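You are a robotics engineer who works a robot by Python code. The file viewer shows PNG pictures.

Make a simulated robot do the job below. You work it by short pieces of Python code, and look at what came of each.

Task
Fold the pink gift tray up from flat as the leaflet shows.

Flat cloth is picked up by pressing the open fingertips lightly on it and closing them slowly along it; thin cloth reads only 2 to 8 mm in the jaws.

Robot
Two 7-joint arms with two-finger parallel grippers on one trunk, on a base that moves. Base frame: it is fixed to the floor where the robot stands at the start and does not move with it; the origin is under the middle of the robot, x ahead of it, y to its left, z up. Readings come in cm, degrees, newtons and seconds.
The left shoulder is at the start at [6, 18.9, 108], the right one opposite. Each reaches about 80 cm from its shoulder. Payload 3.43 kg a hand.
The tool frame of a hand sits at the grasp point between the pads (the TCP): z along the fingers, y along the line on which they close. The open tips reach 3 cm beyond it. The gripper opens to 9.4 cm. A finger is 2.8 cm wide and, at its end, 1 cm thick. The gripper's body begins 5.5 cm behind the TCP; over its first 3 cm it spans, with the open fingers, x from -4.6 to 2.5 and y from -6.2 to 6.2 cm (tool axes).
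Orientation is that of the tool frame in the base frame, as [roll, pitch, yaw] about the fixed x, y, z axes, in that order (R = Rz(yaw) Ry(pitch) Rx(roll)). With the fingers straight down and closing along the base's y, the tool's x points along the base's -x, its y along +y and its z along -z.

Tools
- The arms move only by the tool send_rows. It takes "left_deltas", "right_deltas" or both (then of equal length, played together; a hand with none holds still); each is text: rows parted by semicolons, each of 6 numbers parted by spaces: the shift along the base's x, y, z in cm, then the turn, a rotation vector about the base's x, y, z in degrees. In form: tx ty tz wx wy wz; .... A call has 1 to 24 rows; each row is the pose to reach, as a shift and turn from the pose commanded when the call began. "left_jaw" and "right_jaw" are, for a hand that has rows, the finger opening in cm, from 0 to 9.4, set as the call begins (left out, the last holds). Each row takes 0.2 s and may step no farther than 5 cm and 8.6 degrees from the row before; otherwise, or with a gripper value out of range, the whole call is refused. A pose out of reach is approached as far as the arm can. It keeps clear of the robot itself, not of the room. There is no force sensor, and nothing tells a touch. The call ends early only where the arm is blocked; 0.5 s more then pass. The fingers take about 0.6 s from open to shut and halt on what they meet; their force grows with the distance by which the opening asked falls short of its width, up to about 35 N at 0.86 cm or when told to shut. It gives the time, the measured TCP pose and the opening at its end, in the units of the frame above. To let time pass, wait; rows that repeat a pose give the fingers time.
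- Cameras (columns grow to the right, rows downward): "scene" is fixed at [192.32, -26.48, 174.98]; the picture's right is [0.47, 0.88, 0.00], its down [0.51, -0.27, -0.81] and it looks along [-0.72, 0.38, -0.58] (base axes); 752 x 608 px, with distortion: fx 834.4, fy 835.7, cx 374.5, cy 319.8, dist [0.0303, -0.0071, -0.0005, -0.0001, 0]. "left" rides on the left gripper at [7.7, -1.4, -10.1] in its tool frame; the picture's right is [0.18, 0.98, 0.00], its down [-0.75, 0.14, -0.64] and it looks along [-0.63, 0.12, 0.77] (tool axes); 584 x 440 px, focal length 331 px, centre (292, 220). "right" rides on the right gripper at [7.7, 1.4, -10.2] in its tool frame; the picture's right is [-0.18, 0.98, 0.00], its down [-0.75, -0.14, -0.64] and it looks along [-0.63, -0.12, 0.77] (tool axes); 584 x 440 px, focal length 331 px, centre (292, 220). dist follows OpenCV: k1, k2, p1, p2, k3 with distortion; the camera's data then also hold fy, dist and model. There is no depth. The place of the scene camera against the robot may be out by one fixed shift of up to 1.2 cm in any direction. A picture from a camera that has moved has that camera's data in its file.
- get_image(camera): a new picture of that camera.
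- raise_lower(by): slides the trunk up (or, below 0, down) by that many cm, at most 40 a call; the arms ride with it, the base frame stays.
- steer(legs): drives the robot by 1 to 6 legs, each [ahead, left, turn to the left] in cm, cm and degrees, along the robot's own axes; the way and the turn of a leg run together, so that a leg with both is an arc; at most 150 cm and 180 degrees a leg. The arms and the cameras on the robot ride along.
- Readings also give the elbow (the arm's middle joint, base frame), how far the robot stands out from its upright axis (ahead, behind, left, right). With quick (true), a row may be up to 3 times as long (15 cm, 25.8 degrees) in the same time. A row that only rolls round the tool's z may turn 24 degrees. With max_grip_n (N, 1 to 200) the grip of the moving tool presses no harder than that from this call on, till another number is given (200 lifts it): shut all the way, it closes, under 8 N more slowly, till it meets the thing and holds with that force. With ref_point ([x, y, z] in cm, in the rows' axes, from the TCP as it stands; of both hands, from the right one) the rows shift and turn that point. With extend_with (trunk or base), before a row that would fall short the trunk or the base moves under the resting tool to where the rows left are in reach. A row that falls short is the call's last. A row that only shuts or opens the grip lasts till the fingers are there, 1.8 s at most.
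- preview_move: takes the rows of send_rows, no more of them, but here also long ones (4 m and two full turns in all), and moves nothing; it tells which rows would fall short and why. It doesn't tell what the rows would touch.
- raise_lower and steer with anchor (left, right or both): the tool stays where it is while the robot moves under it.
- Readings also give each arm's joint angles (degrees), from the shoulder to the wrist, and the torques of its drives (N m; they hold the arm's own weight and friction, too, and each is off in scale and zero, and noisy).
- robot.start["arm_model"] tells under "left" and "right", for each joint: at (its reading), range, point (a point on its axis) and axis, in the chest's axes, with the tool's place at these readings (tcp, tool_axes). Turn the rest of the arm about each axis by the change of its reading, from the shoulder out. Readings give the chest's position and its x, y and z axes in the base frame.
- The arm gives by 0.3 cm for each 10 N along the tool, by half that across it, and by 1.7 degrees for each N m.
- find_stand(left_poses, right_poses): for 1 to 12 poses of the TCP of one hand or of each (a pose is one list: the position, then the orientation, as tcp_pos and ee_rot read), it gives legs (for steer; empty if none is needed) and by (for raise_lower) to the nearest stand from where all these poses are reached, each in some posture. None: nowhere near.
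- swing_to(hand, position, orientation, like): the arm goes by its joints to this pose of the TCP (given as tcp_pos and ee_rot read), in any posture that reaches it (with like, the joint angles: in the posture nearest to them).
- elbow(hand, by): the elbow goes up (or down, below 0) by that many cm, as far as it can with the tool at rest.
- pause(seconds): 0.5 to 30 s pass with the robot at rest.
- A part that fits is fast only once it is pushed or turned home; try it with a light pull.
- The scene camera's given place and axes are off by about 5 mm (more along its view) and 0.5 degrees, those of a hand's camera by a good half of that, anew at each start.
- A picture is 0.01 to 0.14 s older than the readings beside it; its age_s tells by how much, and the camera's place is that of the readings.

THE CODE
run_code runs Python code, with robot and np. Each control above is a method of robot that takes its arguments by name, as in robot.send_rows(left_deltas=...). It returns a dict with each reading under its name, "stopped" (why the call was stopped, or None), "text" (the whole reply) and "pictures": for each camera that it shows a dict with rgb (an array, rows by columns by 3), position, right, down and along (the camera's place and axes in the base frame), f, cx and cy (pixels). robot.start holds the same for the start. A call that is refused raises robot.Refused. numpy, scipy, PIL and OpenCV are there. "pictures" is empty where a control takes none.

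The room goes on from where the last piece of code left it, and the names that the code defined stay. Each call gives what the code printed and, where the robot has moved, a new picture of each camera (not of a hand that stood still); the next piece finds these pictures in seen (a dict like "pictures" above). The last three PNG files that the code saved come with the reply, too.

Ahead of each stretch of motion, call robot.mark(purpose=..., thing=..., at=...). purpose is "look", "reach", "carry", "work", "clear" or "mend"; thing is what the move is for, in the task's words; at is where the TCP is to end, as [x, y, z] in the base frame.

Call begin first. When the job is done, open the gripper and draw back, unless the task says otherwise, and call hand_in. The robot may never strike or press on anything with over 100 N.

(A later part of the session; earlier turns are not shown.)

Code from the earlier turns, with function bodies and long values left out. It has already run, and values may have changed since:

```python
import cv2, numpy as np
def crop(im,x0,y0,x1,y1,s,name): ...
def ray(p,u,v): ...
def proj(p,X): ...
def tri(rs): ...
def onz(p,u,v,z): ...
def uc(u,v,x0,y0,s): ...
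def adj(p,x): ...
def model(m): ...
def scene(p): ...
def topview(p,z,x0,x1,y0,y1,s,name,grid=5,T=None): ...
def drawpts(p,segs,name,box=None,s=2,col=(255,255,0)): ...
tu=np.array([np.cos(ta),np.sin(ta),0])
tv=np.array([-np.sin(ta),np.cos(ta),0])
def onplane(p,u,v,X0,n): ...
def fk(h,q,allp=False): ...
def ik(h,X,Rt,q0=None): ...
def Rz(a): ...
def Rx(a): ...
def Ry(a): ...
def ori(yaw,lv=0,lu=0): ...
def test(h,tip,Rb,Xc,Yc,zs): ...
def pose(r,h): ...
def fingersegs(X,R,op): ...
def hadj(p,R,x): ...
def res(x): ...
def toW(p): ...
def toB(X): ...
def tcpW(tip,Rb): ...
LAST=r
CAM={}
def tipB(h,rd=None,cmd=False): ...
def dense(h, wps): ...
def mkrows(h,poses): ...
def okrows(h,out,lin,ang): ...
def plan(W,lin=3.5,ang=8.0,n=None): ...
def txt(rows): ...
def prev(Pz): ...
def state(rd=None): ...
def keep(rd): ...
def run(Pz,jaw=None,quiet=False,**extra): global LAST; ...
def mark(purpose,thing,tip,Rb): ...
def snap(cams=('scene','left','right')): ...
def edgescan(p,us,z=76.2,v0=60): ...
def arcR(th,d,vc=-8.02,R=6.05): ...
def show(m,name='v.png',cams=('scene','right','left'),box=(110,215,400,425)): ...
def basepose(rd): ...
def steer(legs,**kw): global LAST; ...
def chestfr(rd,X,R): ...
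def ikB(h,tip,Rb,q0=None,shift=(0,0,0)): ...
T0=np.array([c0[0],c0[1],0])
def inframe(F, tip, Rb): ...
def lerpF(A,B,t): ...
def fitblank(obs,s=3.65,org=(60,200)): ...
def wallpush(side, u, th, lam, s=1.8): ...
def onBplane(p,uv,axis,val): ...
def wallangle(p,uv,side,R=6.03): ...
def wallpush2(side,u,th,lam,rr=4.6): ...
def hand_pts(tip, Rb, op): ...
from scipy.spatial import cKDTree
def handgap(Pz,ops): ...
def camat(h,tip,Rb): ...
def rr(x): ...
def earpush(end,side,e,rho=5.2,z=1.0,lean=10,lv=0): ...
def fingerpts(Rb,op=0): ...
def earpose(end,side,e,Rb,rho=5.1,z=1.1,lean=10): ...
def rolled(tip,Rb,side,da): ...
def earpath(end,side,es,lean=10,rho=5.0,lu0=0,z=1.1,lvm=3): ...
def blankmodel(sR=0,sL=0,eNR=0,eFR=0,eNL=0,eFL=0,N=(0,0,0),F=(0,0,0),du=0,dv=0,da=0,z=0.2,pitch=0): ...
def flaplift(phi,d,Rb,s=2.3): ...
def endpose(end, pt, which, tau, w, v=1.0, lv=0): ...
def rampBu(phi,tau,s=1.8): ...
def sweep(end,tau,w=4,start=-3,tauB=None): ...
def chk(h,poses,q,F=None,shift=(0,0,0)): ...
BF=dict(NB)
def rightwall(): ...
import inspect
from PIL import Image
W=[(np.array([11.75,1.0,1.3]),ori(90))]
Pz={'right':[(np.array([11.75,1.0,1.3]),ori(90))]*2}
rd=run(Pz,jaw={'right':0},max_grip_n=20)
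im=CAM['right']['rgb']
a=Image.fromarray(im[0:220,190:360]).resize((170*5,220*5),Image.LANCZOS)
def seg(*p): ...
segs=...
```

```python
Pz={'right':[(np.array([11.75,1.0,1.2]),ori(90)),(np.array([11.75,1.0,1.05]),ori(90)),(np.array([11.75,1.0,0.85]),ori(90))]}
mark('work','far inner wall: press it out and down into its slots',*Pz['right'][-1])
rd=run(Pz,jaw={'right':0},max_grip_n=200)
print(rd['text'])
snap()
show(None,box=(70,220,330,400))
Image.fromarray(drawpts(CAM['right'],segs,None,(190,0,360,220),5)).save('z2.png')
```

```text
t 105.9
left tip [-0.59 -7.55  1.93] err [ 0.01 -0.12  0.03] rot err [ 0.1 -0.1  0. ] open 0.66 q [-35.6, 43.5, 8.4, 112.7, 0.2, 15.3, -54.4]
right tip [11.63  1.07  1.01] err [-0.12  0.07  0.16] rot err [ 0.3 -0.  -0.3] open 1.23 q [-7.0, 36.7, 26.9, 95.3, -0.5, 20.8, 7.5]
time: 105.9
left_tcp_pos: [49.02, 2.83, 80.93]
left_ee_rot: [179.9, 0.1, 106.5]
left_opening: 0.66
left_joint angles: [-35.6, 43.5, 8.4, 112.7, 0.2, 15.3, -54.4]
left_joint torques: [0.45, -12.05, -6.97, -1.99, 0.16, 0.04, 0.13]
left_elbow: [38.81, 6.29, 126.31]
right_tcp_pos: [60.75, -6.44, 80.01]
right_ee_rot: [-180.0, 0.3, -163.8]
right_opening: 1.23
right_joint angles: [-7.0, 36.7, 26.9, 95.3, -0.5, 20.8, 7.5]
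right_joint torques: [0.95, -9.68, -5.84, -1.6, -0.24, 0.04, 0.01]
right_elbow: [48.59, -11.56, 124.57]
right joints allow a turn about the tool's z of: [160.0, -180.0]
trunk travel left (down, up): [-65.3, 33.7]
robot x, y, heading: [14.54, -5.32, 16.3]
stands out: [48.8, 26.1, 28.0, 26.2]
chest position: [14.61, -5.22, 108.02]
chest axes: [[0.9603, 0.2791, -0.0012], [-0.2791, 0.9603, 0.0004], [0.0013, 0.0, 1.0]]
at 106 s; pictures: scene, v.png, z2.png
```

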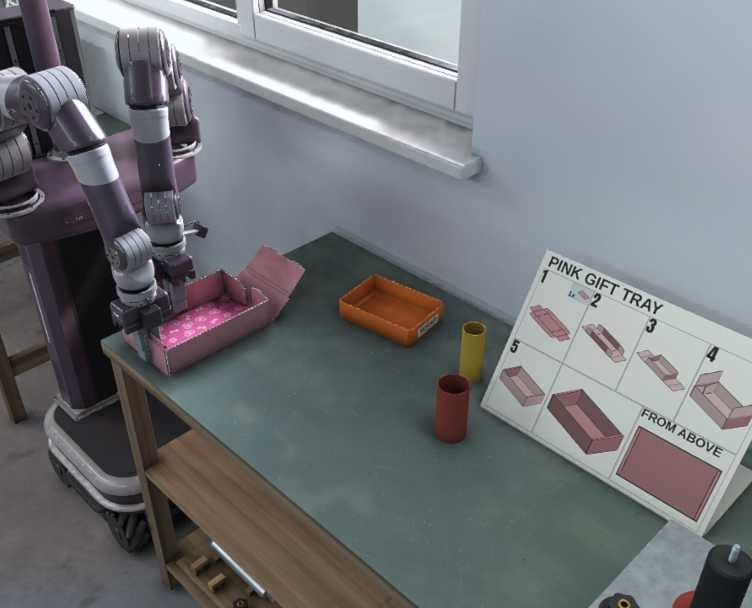

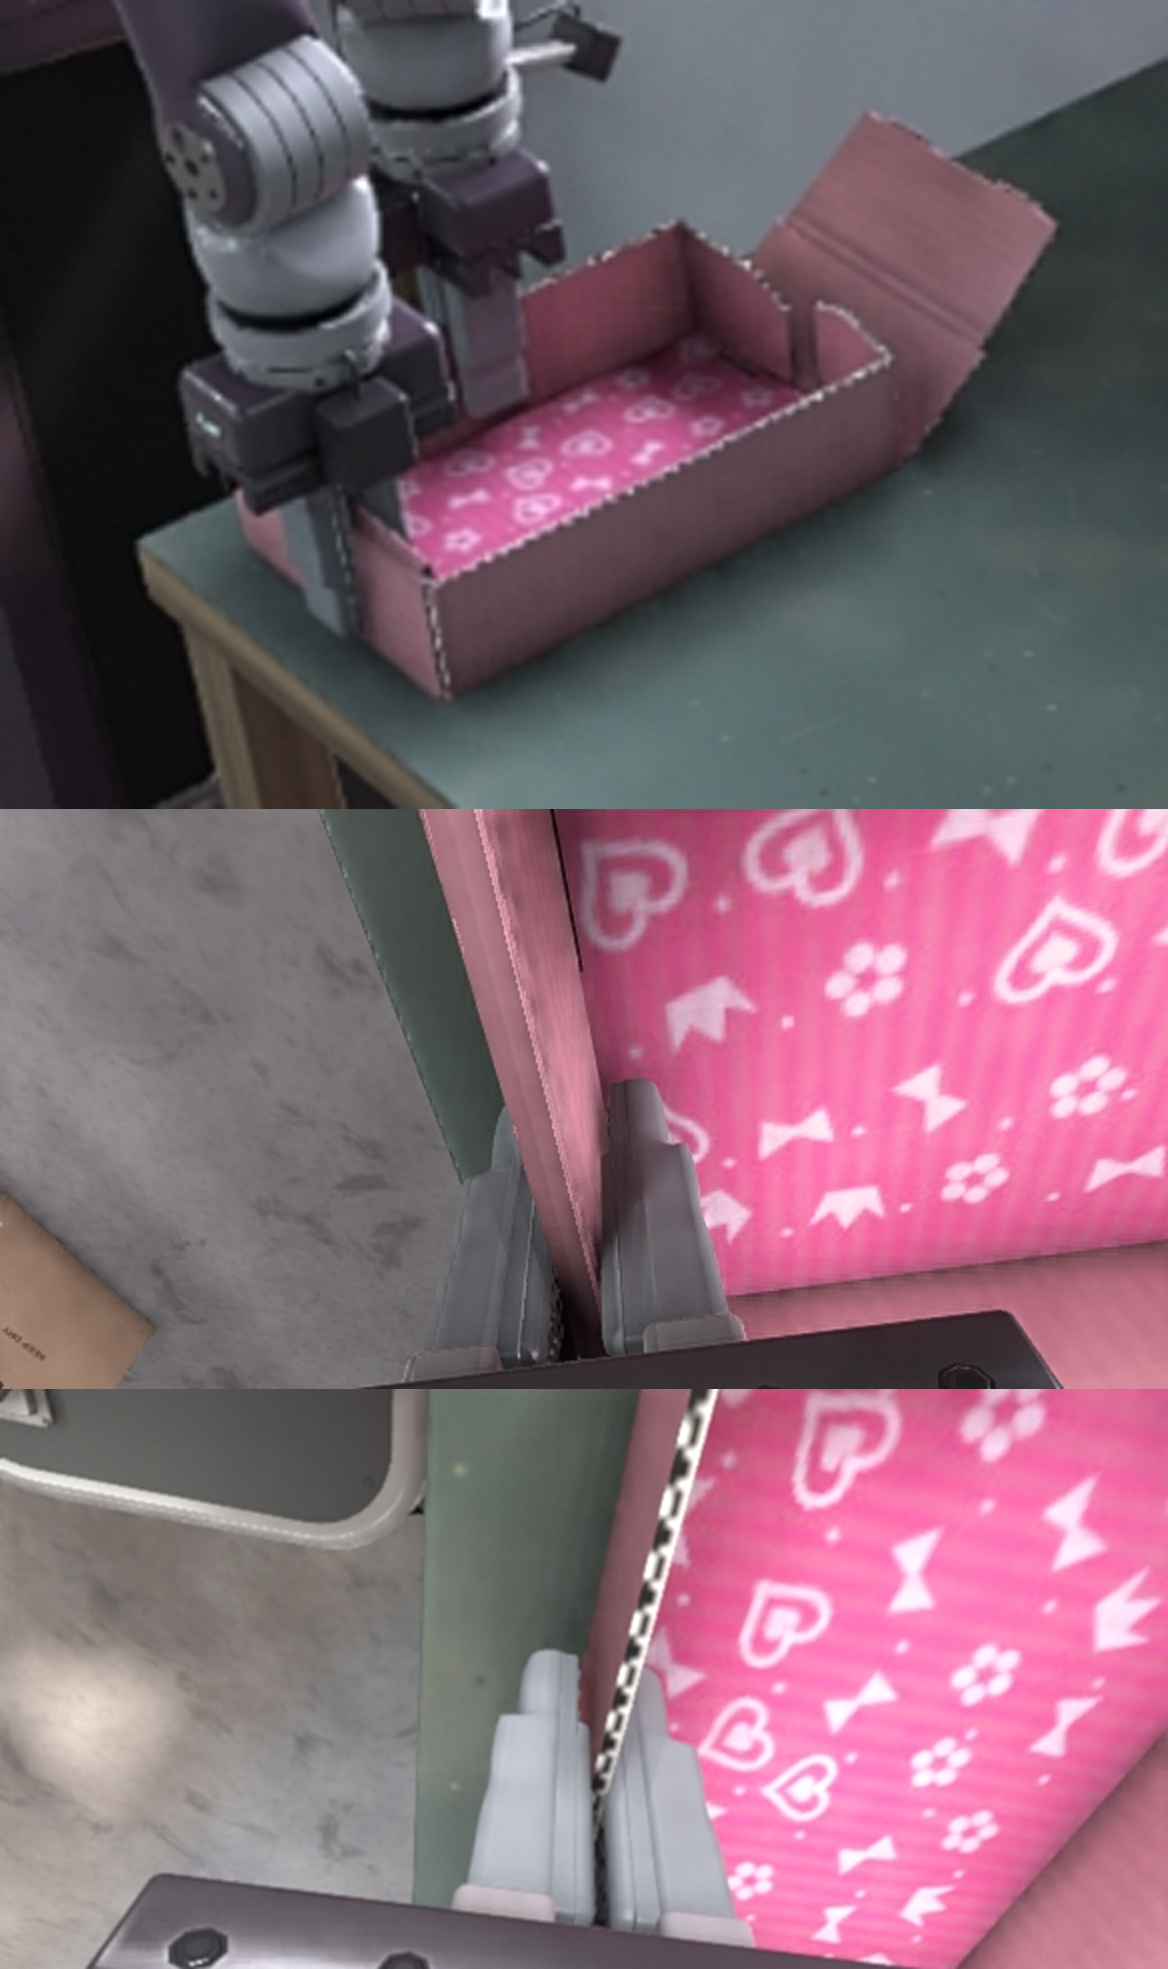

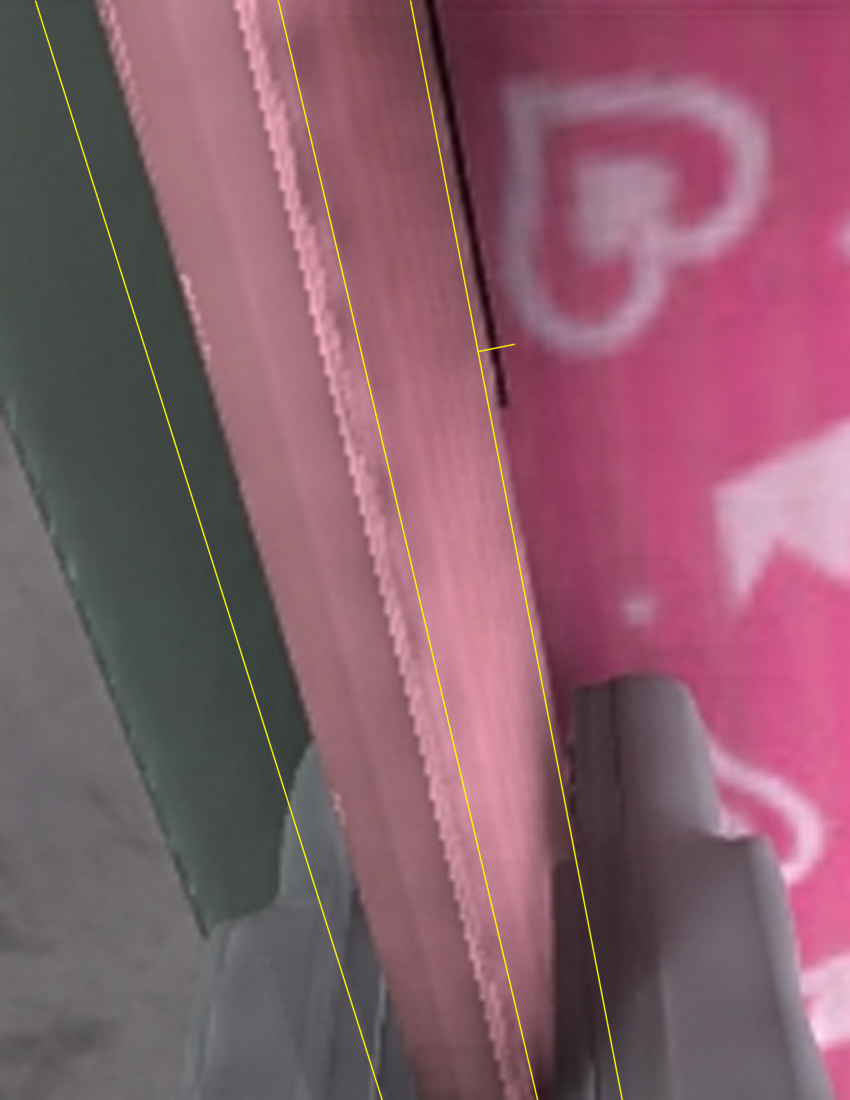

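```python
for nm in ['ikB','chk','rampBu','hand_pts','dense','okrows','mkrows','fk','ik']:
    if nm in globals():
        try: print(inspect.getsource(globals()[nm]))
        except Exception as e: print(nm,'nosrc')
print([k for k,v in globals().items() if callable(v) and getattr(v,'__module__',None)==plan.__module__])
for p,R in sweep(-1,30,start=30,tauB=36): print(p)
print(BF,T0,tu,tv)
```

```text
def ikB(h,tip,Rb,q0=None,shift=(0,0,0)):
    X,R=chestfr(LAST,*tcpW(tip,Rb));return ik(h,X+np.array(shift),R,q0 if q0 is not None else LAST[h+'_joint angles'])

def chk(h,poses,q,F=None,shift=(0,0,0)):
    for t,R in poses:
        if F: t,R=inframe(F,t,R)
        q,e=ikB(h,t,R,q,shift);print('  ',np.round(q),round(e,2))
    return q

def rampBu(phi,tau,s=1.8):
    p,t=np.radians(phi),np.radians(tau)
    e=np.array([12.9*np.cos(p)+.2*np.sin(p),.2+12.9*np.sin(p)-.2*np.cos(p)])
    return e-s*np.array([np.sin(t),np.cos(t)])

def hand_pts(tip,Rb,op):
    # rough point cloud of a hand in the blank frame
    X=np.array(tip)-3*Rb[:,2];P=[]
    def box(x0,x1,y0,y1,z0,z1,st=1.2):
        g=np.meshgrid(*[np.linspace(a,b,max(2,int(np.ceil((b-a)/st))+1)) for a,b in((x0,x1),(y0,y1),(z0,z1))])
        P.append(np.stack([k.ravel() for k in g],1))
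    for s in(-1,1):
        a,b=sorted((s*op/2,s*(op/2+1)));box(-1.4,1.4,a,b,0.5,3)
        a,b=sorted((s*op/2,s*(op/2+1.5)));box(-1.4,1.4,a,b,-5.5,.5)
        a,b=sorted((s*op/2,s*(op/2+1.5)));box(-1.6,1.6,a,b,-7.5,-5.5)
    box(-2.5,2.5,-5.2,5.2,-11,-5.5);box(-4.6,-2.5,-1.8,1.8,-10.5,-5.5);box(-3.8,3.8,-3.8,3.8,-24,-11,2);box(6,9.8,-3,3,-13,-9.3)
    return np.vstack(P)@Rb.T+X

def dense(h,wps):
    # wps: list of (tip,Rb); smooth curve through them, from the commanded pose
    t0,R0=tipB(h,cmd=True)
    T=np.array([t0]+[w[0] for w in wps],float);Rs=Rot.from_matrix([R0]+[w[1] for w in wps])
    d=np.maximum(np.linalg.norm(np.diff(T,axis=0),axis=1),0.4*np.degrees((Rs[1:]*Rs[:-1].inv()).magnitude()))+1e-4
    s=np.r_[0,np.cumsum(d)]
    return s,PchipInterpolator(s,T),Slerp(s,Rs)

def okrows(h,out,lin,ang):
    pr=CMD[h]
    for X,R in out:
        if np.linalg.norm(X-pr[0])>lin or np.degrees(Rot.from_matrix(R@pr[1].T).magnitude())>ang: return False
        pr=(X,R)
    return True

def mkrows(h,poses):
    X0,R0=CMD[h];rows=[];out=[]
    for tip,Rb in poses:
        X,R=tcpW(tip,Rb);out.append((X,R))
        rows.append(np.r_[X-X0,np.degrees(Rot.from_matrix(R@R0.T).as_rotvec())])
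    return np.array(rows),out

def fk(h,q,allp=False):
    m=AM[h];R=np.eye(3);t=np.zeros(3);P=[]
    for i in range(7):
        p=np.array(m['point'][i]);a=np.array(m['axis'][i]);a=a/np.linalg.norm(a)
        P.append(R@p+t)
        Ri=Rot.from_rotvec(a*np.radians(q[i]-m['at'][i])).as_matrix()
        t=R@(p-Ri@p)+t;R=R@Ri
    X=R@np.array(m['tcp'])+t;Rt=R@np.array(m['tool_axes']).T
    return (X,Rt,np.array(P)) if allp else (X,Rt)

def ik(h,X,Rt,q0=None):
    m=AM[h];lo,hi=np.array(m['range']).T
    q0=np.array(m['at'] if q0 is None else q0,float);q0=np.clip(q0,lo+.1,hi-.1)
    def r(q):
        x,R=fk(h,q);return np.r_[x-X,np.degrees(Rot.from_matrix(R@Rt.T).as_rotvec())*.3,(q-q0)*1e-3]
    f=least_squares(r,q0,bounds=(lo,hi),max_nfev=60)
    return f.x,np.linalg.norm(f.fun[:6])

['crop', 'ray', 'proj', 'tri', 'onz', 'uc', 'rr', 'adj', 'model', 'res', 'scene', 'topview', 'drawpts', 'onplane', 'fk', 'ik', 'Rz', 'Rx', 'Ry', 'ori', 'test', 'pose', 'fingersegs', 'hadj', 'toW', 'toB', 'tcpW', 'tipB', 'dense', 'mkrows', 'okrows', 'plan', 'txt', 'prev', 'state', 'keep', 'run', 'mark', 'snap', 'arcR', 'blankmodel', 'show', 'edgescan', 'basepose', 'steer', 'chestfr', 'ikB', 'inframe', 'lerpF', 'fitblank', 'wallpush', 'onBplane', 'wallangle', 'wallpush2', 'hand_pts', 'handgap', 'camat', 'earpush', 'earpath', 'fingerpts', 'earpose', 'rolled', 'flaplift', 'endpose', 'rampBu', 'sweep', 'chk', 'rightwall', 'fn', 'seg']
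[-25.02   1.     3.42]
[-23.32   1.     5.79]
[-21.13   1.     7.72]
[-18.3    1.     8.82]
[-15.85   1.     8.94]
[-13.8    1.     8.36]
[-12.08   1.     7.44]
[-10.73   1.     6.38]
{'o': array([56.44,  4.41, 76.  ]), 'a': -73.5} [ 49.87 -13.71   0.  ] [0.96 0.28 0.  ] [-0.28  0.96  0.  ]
at 106 s; pictures: none, as the robot has not moved
```

```python
def armpts(h,q):
    X,R,P=fk(h,q,True)
    C=np.array(LAST['chest position']);A=np.array(LAST['chest axes'])
    return np.vstack([P,X])@A+C
def totab(P): P=np.atleast_2d(P);return np.c_[(P-T0)@tu,(P-T0)@tv,P[:,2]]
q=LAST['left_joint angles']
print(totab(armpts('left',q)))
for p,R in sweep(-1,30,start=30,tauB=36):
    q,e=ikB('left',p,R,q)
    T=totab(armpts('left',q));H=totab(toW(hand_pts(p,R,4)))
    print(np.round(q),round(e,2),'elbow',T[3],'wrist',T[5],'hand max v',H[:,1].max().round(1),H[H[:,1].argmax(),2].round(1))
# sill overlay
def tw(u,v,z): return T0+u*tu+v*tv+[0,0,z]
sg=[np.array([tw(-60,56,z),tw(30,56,z)]) for z in(105,108)]+[np.array([tw(-60,61,z),tw(30,61,z)]) for z in(108,76)]
Image.fromarray(drawpts(CAM['scene'],sg,None,(0,0,752,400),1.5)).save('z1.png')
```

```text
[[-25.42  36.96  98.07]
 [-25.42  36.95 108.07]
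 [-16.55  30.54 119.58]
 [ -4.69  21.96 126.63]
 [ -0.12  18.67 119.21]
 [  3.83  15.82 101.47]
 [  3.84  15.82  94.47]
 [  3.84  15.8   80.97]]
[ 22.  51.   7. 101.  43.  43. -60.] 0.0 elbow [  0.17  47.31 123.62] wrist [12.41 52.3  99.77] hand max v 57.3 100.9
[ 20.  47.   6. 104.  44.  43. -57.] 0.0 elbow [ -0.59  45.88 125.65] wrist [ 12.41  50.59 102.15] hand max v 55.6 103.3
[ 17.  43.   6. 106.  45.  43. -55.] 0.0 elbow [ -1.26  44.24 127.3 ] wrist [ 12.41  48.4  104.08] hand max v 53.4 105.2
[ 14.  42.   6. 108.  48.  44. -55.] 0.0 elbow [ -1.46  42.79 128.02] wrist [ 12.41  46.21 104.79] hand max v 51.3 105.8
[ 11.  41.   7. 109.  52.  44. -56.] 0.0 elbow [ -1.22  41.68 127.97] wrist [ 12.42  44.38 104.51] hand max v 49.5 105.3
[  9.  42.   8. 108.  56.  44. -58.] 0.0 elbow [ -0.64  40.84 127.36] wrist [ 12.42  42.93 103.52] hand max v 48.1 104.2
[  7.  43.   9. 108.  60.  43. -60.] 0.0 elbow [ -0.04  39.92 126.66] wrist [ 12.42  41.41 102.45] hand max v 46.5 103.0
[  5.  45.   9. 107.  63.  41. -61.] 0.0 elbow [  0.52  39.07 125.9 ] wrist [ 12.42  40.07 101.39] hand max v 45.2 102.0
at 106 s; pictures: z1.png
```

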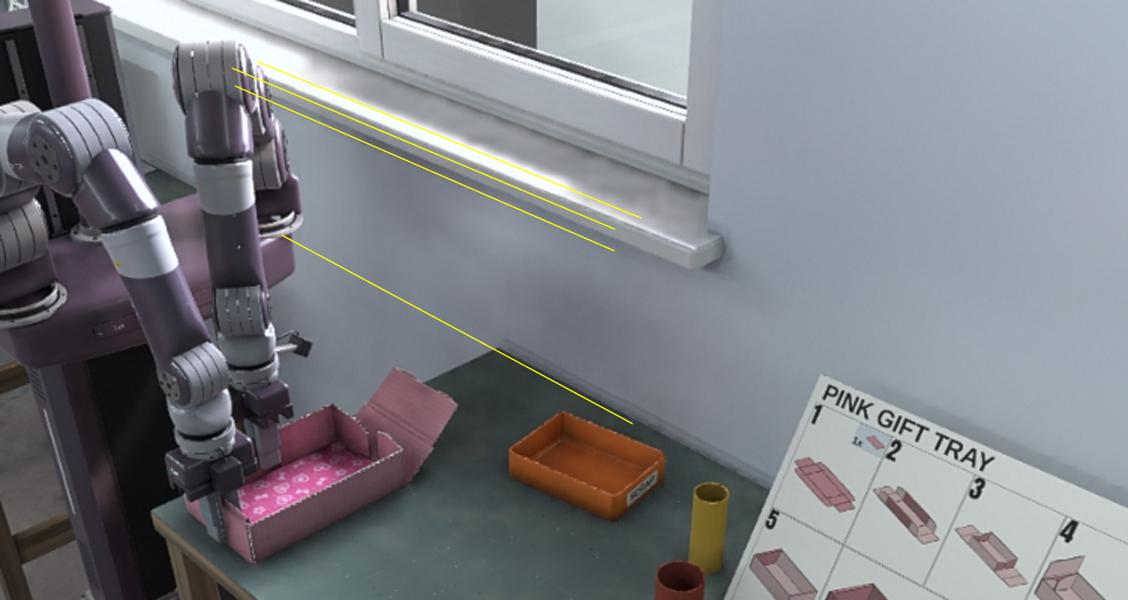

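```python
WA=[(np.array([-0.7,-7.5,5.0]),ori(0)),(np.array([-1.6,-7.4,8.0]),ori(6)),(np.array([-6,-6.0,10.2]),ori(27,0,-2)),(np.array([-14,-2.5,11.6]),ori(62,0,-7)),(np.array([-22,0.5,11.2]),ori(86,0,-10)),(np.array([-25.8,1,9.2]),ori(90,0,-12)),endpose(-1,rampBu(35,14),'Bu',14,4)]
PzA=plan({'left':WA},lin=3.6,ang=8.0)
def flapsamples(N,end=-1):
    p=np.array([end*12.05,0,0.2]);a=0;out=[]
    for (l,w),b in zip(((6.37,7.75),(0.55,7.2),(5.98,7.2)),N):
        a+=np.radians(b);q=p+l*np.array([end*np.cos(a),0,np.sin(a)])
        for s in np.linspace(0,1,12):
            for v in np.linspace(-w,w,40): out.append(p+s*(q-p)+[0,v,0])
        p=q
    for v in np.r_[np.linspace(3,6.2,8),-np.linspace(3,6.2,8)]: out.append(p+0.4*np.array([end*np.cos(a),0,np.sin(a)])+[0,v,0])
    return np.array(out)
FL=cKDTree(flapsamples((41,0,0)))
WL=cKDTree(np.array([[u,s*7.8,z] for u in np.arange(-12,12,.4) for s in(-1,1) for z in np.arange(0,6.4,.4)]))
def check(Pl,op=4):
    q=LAST['left_joint angles']
    for p,R in Pl:
        q,e=ikB('left',p,R,q);hp=hand_pts(p,R,op);T=totab(armpts('left',q));H=totab(toW(hp))
        print(np.round(p,1),np.round(q),round(e,2),'elbow v',T[3,1].round(1),'hand max v',H[:,1].max().round(1),'flap',FL.query(hp)[0].min().round(1),'walls',WL.query(hp)[0].min().round(1))
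check(PzA['left'])
print(handgap(PzA,{'left':4,'right':1.2}))
prev(PzA)
WS=[endpose(-1,rampBu(43,18),'Bu',18,4),endpose(-1,rampBu(56,26),'Bu',26,4)]+sweep(-1,30,start=90,tauB=36)
check(WS)
```

```text
[-0.6 -7.5  3.7] [-35.  41.   8. 114.   0.  17. -55.] 0.0 elbow v 22.7 hand max v 26.0 flap 10.6 walls 1.7
[-0.8 -7.5  5.7] [-35.  38.   7. 115.   0.  20. -54.] 0.0 elbow v 23.5 hand max v 26.2 flap 11.2 walls 1.7
[-1.6 -7.4  7.9] [-34.  35.   6. 117.   0.  23. -50.] 0.0 elbow v 24.7 hand max v 27.1 flap 11.7 walls 2.4
[-2.6 -7.2  8.9] [-32.  33.   5. 119.   1.  23. -47.] 0.0 elbow v 25.8 hand max v 28.5 flap 11.4 walls 3.1
[-4.1 -6.7  9.6] [-29.  31.   5. 120.   3.  24. -45.] 0.0 elbow v 27.0 hand max v 30.2 flap 10.8 walls 3.7
[-5.8 -6.1 10.1] [-26.  30.   5. 121.   4.  24. -42.] 0.0 elbow v 28.3 hand max v 32.0 flap 9.9 walls 4.2
[-7.4 -5.4 10.6] [-22.  29.   5. 121.   7.  24. -41.] 0.0 elbow v 29.6 hand max v 33.5 flap 8.9 walls 4.6
[-9.  -4.7 11. ] [-18.  29.   4. 121.   9.  25. -39.] 0.0 elbow v 30.9 hand max v 35.0 flap 8.0 walls 5.1
[-10.8  -3.9  11.3] [-14.  29.   4. 121.  12.  26. -37.] 0.0 elbow v 32.1 hand max v 36.4 flap 7.0 walls 5.6
[-12.6  -3.1  11.6] [-10.  29.   4. 121.  14.  27. -35.] 0.0 elbow v 33.5 hand max v 37.7 flap 5.8 walls 6.1
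[-14.7  -2.2  11.6] [ -6.  29.   4. 120.  16.  28. -34.] 0.0 elbow v 34.8 hand max v 39.1 flap 4.4 walls 6.6
[-17.1  -1.2  11.5] [ -1.  31.   3. 118.  17.  29. -31.] 0.0 elbow v 36.4 hand max v 41.2 flap 2.8 walls 7.8
[-19.6  -0.2  11.4] [  3.  32.   3. 116.  18.  31. -29.] 0.0 elbow v 38.0 hand max v 43.8 flap 2.3 walls 9.5
[-22.    0.5  11.2] [  7.  34.   2. 114.  19.  33. -27.] 0.0 elbow v 39.5 hand max v 46.2 flap 2.8 walls 10.9
[-24.7   0.9  10.3] [ 12.  36.   2. 111.  20.  34. -30.] 0.0 elbow v 41.4 hand max v 49.3 flap 2.0 walls 12.3
[-25.8   1.    8.9] [ 14.  39.   3. 110.  22.  33. -33.] 0.0 elbow v 42.5 hand max v 50.8 flap 1.1 walls 12.6
[-25.7   1.    7. ] [ 14.  41.   4. 109.  25.  31. -36.] 0.0 elbow v 42.9 hand max v 51.1 flap 1.1 walls 12.2
[-25.2   1.    5. ] [ 14.  44.   6. 108.  29.  30. -40.] 0.0 elbow v 43.1 hand max v 51.0 flap 0.8 walls 11.6
[ 4.6  4.7  5.3  6.3  7.9  9.4 10.8 12.5 14.  15.5 17.4 19.9 22.6 25.2 28.  29.1 29.  28.6]
18 rows; every row is in reach
[-23.9   1.    6.2] [ 15.  43.   5. 108.  33.  33. -44.] 0.0 elbow v 43.1 hand max v 51.4 flap 0.2 walls 10.6
[-21.3   1.    7.8] [ 15.  42.   6. 108.  41.  40. -51.] 0.0 elbow v 43.4 hand max v 52.1 flap 1.5 walls 9.1
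[-18.3   1.    8.8] [ 14.  42.   6. 108.  48.  44. -55.] 0.0 elbow v 42.8 hand max v 51.3 flap 0.1 walls 7.9
[-15.8   1.    8.9] [ 11.  41.   7. 108.  52.  44. -56.] 0.0 elbow v 41.7 hand max v 49.5 flap 1.2 walls 7.1
[-13.8   1.    8.4] [  9.  42.   8. 108.  56.  44. -58.] 0.0 elbow v 40.8 hand max v 48.1 flap 2.1 walls 6.4
[-12.1   1.    7.4] [  7.  43.   9. 108.  60.  43. -60.] 0.0 elbow v 39.9 hand max v 46.5 flap 2.5 walls 5.7
[-10.7   1.    6.4] [  5.  44.  10. 107.  63.  41. -61.] 0.0 elbow v 39.1 hand max v 45.2 flap 2.4 walls 5.4
at 106 s; pictures: scene
```

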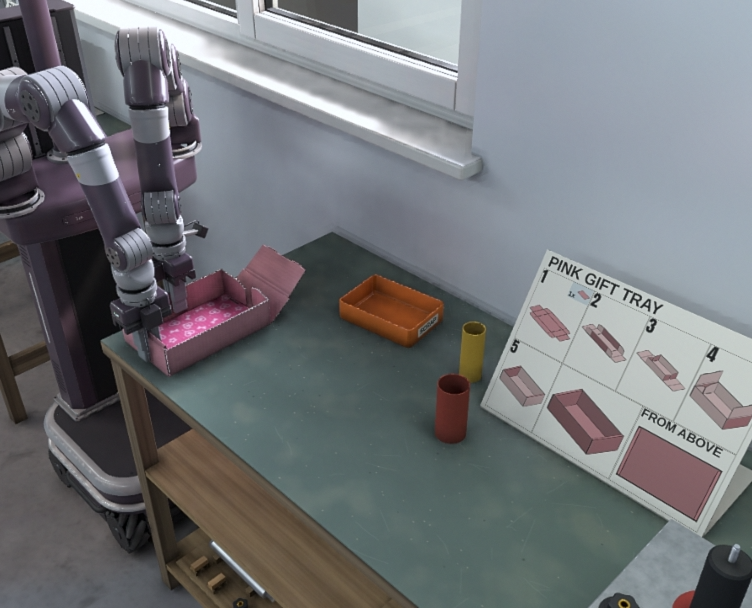

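```python
Pz={'left':[tipB('left',cmd=True)]+PzA['left']}
mark('reach','near end wall of the tray',*WA[-1])
rd=run(Pz,jaw={'left':4.0})
print({k:v for k,v in rd.items() if 'torq' in k}, rd['left_elbow'])
snap()
show(blankmodel(87,87,82,90,82,90,N=(41,0,0),F=(90,90,90)),box=(70,190,360,400),cams=('scene','left'))
```

```text
t 111.2
left tip [-25.2    0.9    4.87] err [ 0.01 -0.1  -0.09] rot err [ 0.1 -0.1 -0.1] open 4.02 q [14.0, 41.6, 8.7, 106.5, 28.6, 29.5, -39.5]
right tip [11.57  1.23  1.06] err [-0.18  0.23  0.21] rot err [ 0.7 -0.3 -0.4] open 1.23 q [-7.0, 36.6, 27.0, 95.5, -0.6, 20.2, 7.6]
{'left_joint torques': [-0.57, -13.98, -8.1, -2.66, 0.2, 0.15, 0.0], 'right_joint torques': [-0.07, -10.27, -6.99, -2.4, 0.18, 0.43, -0.08]} [36.44, 27.29, 127.61]
at 111 s; pictures: scene, left, v.png
```

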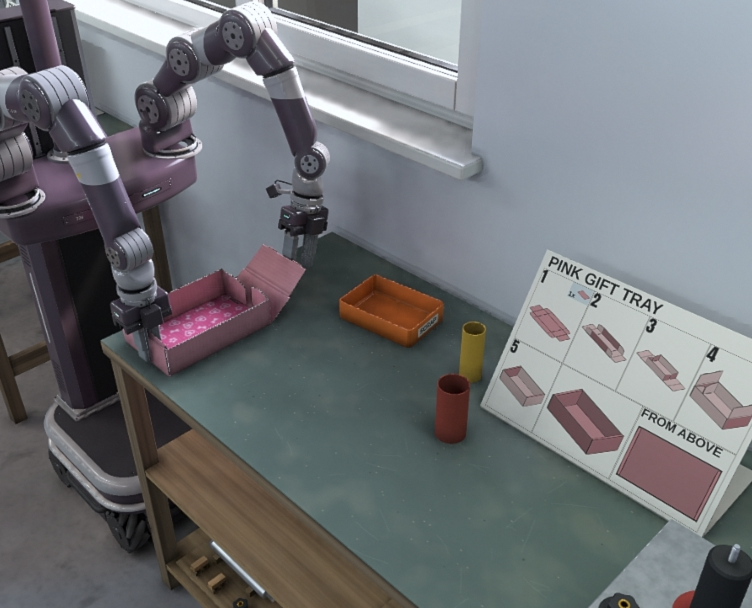

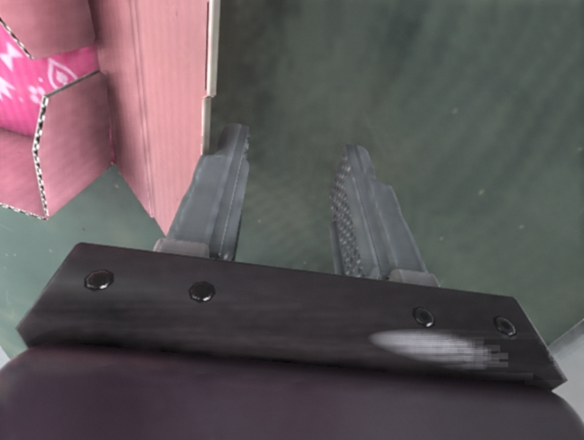

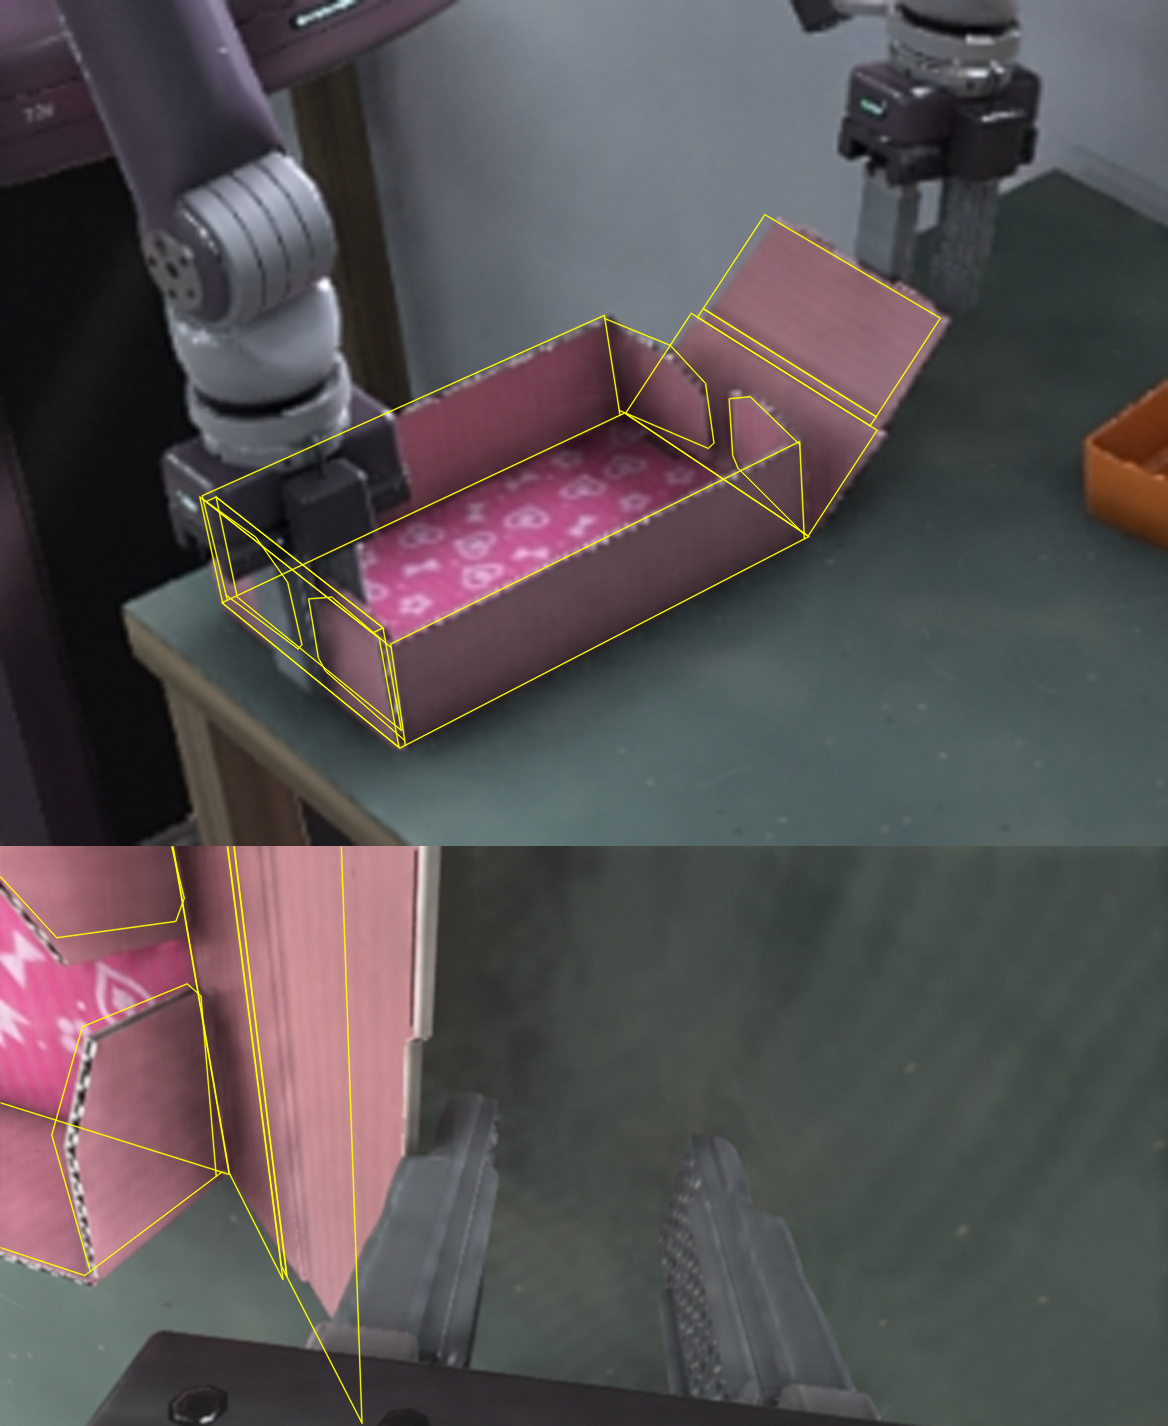

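```python
o=[]
for a in (41,38,36):
    m=blankmodel(87,87,82,90,82,90,N=(a,0,0),F=(90,90,90))
    o.append(drawpts(CAM['left'],[m['outN'],m['rimN'],m['inN']],None,(0,0,260,260),2))
Image.fromarray(np.hstack(o)).save('z1.png')
Image.fromarray(CAM['scene']['rgb'][225:385,110:330]).resize((220*6,160*6),Image.LANCZOS).save('z2.png')
```

```text
at 111 s; pictures: z1.png, z2.png
```

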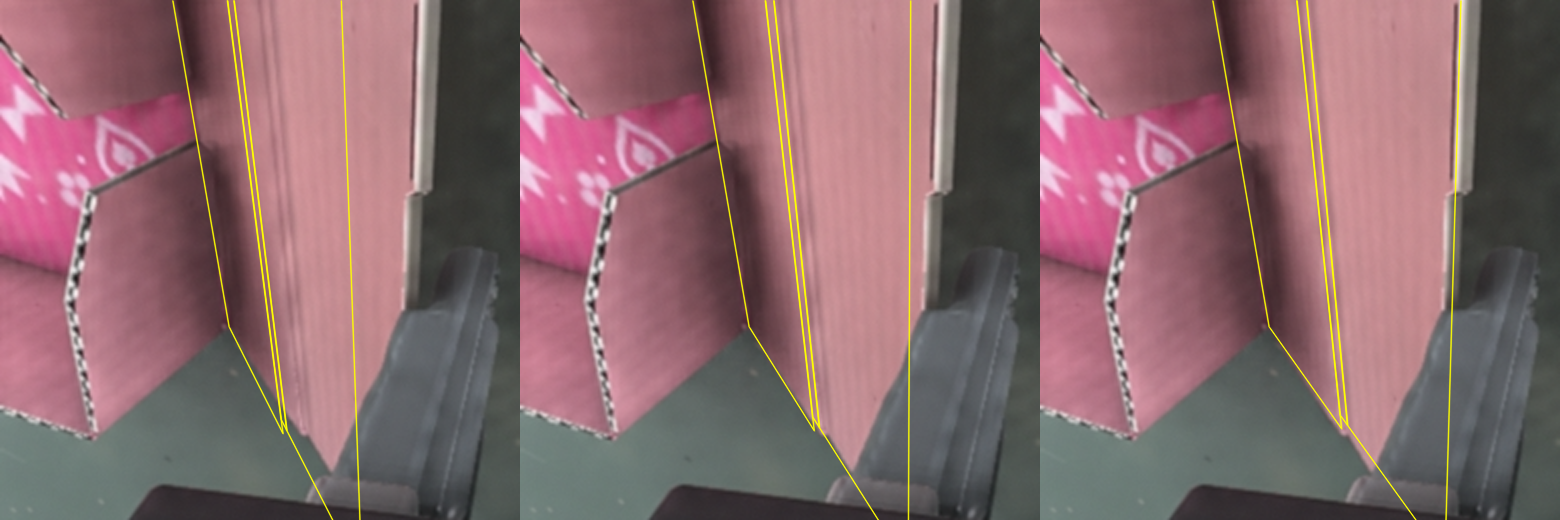

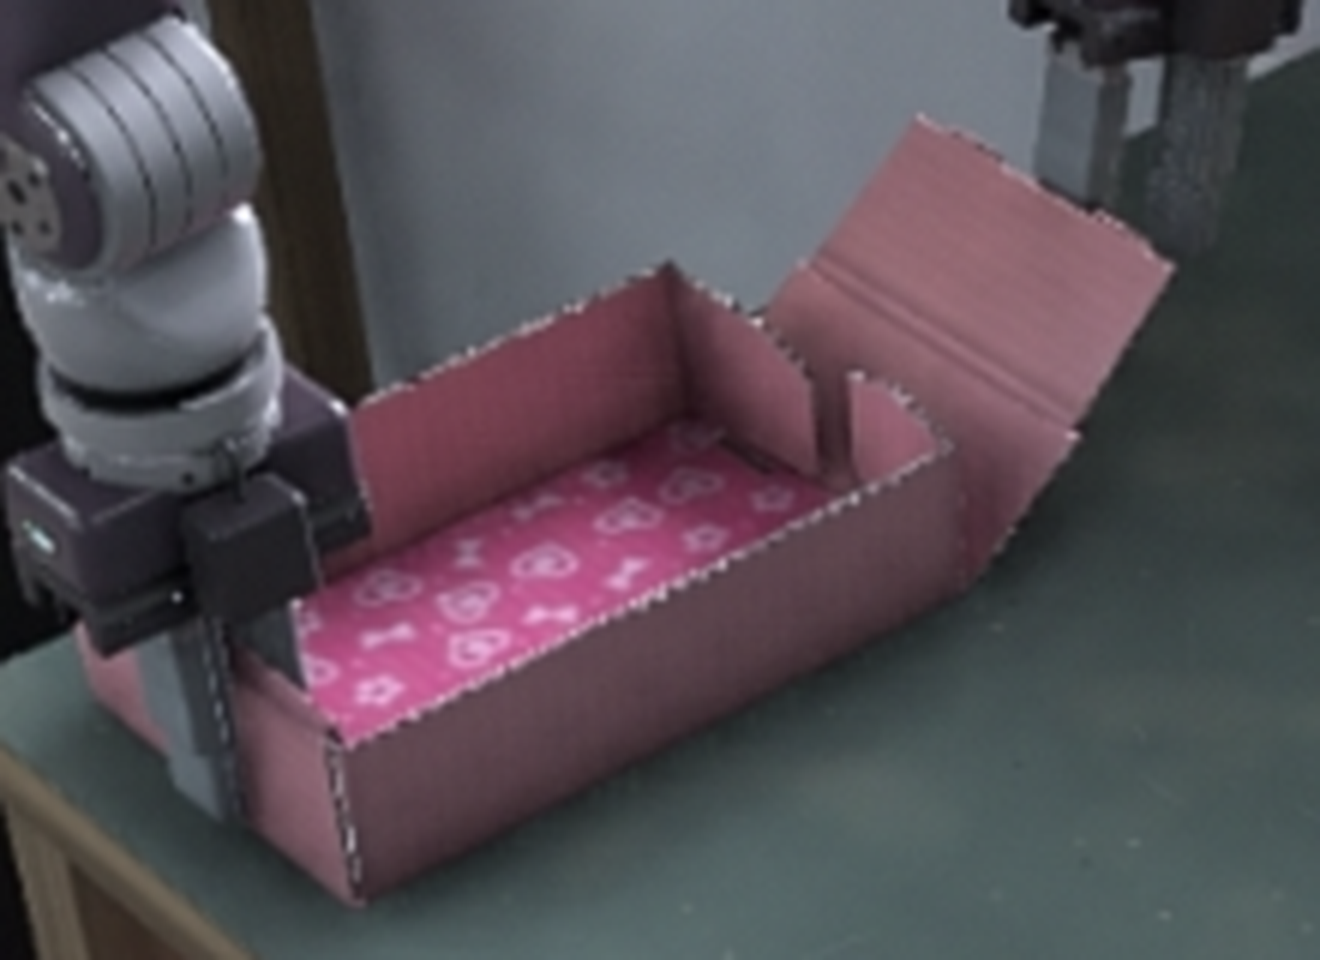

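```python
PzS=plan({'left':WS},lin=2.2,ang=6.0)
check(PzS['left'])
mark('work','near end wall: fold it up and start the inner wall over',*WS[-1])
rd=run(PzS)
print({k:v for k,v in rd.items() if 'torq' in k}, rd['left_elbow'])
snap()
show(blankmodel(87,87,90,90,90,90,N=(90,30,30),F=(90,90,90)),box=(70,190,360,400),cams=('scene','left'))
```

```text
[-24.3   1.    5.9] [ 14.  41.   9. 106.  32.  32. -42.] 0.0 elbow v 43.2 hand max v 51.3 flap 0.3 walls 10.9
[-23.    1.    6.9] [ 15.  40.   9. 106.  36.  36. -46.] 0.0 elbow v 43.3 hand max v 51.7 flap 0.1 walls 10.0
[-21.3   1.    7.8] [ 15.  40.   9. 106.  41.  40. -50.] 0.0 elbow v 43.4 hand max v 52.1 flap 1.5 walls 9.1
[-19.3   1.    8.6] [ 14.  40.   9. 106.  46.  43. -53.] 0.0 elbow v 43.1 hand max v 51.6 flap 0.1 walls 8.3
[-17.2   1.    8.9] [ 12.  40.  10. 106.  50.  44. -55.] 0.0 elbow v 42.4 hand max v 50.5 flap 0.4 walls 7.5
[-15.1   1.    8.8] [ 10.  40.  11. 106.  53.  44. -56.] 0.0 elbow v 41.4 hand max v 48.9 flap 1.6 walls 6.8
[-13.2   1.    8.1] [  8.  41.  12. 106.  57.  43. -58.] 0.0 elbow v 40.6 hand max v 47.5 flap 2.3 walls 6.2
[-11.8   1.    7.2] [  6.  42.  13. 106.  60.  42. -59.] 0.0 elbow v 39.8 hand max v 46.2 flap 2.4 walls 5.6
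[-10.7   1.    6.4] [  5.  43.  13. 105.  62.  41. -60.] 0.0 elbow v 39.2 hand max v 45.2 flap 2.4 walls 5.4
t 113.4
left tip [-10.74   1.03   6.35] err [-0.01  0.03 -0.03] rot err [-0.   0.2  0.3] open 4.04 q [4.5, 43.1, 12.6, 105.5, 62.7, 41.1, -60.6]
right tip [11.55  1.25  1.05] err [-0.2   0.25  0.2 ] rot err [ 0.8 -0.3 -0.2] open 1.23 q [-7.1, 35.8, 29.9, 93.4, -1.2, 20.2, 8.2]
{'left_joint torques': [-1.19, -12.63, -6.89, -1.85, 0.25, 0.81, -0.08], 'right_joint torques': [-0.95, -10.08, -5.81, -1.76, 0.06, 0.0, 0.06]} [39.03, 23.92, 126.37]
at 113 s; pictures: scene, left, v.png
```

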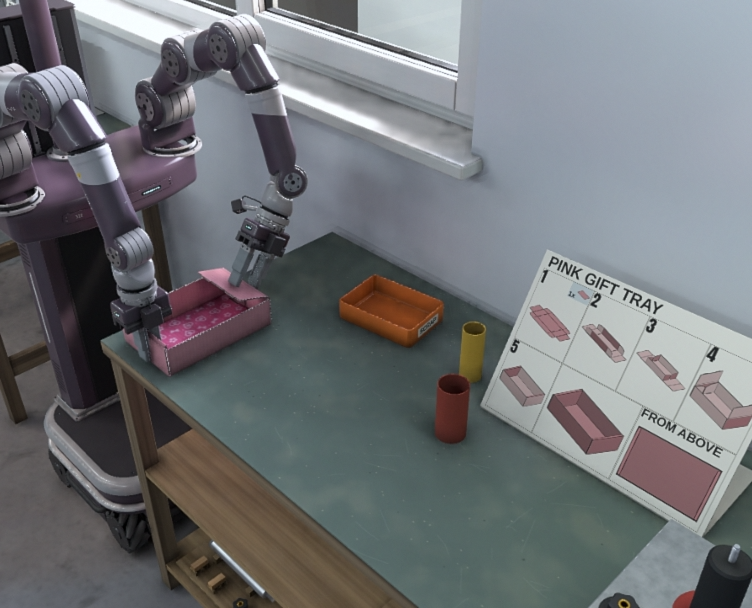

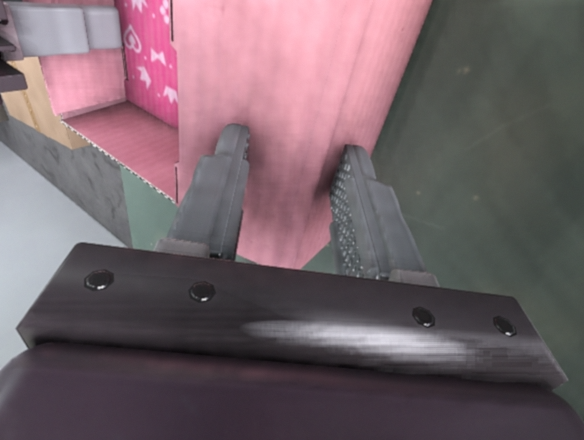

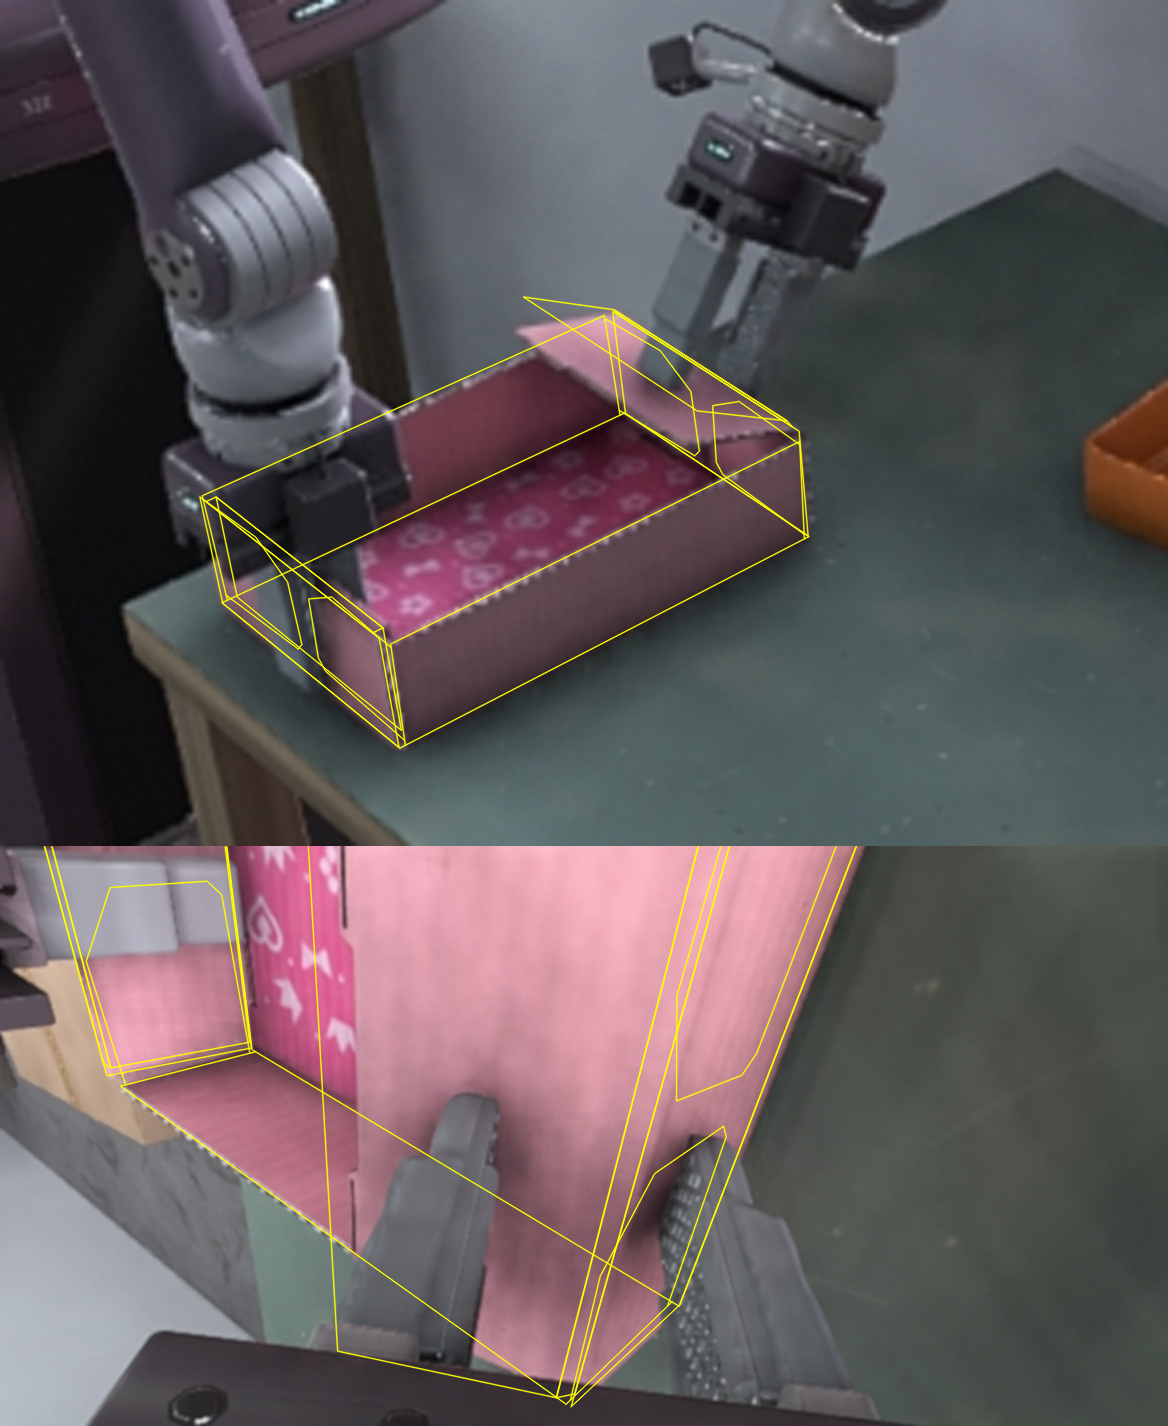

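```python
Image.fromarray(CAM['left']['rgb'][0:160,20:190]).resize((170*6,160*6),Image.LANCZOS).save('z1.png')
W=[endpose(-1,(x,z),'Pl',t,4) for x,z,t in((.42,5.1,30),(.48,4.95,23),(.52,4.75,16),(.55,4.55,10))]
Pz=plan({'left':W},n=5)
mark('work','near inner wall: roll it down',*W[-1])
rd=run(Pz)
print({k:v for k,v in rd.items() if 'torq' in k}, rd['left_elbow'])
snap()
show(blankmodel(87,87,90,90,90,90,N=(90,65,55),F=(90,90,90)),box=(70,190,360,400),cams=('scene','left'))
```

```text
t 114.9
left tip [-10.47   0.84   5.01] err [ 0.16 -0.16  0.12] rot err [-0.1  0.1  0.2] open 4.04 q [-10.4, 43.5, 4.6, 109.6, 26.2, 22.6, -13.3]
right tip [11.55  1.26  1.05] err [-0.2   0.26  0.2 ] rot err [ 1.  -0.3 -0.3] open 1.23 q [-7.2, 35.7, 29.9, 93.4, -1.3, 20.0, 8.4]
{'left_joint torques': [-0.04, -12.59, -6.65, -2.14, 0.09, -0.14, -0.08], 'right_joint torques': [-0.47, -10.12, -5.84, -1.74, -0.08, -0.06, 0.06]} [39.68, 17.26, 127.78]
at 115 s; pictures: scene, left, z1.png, v.png
```

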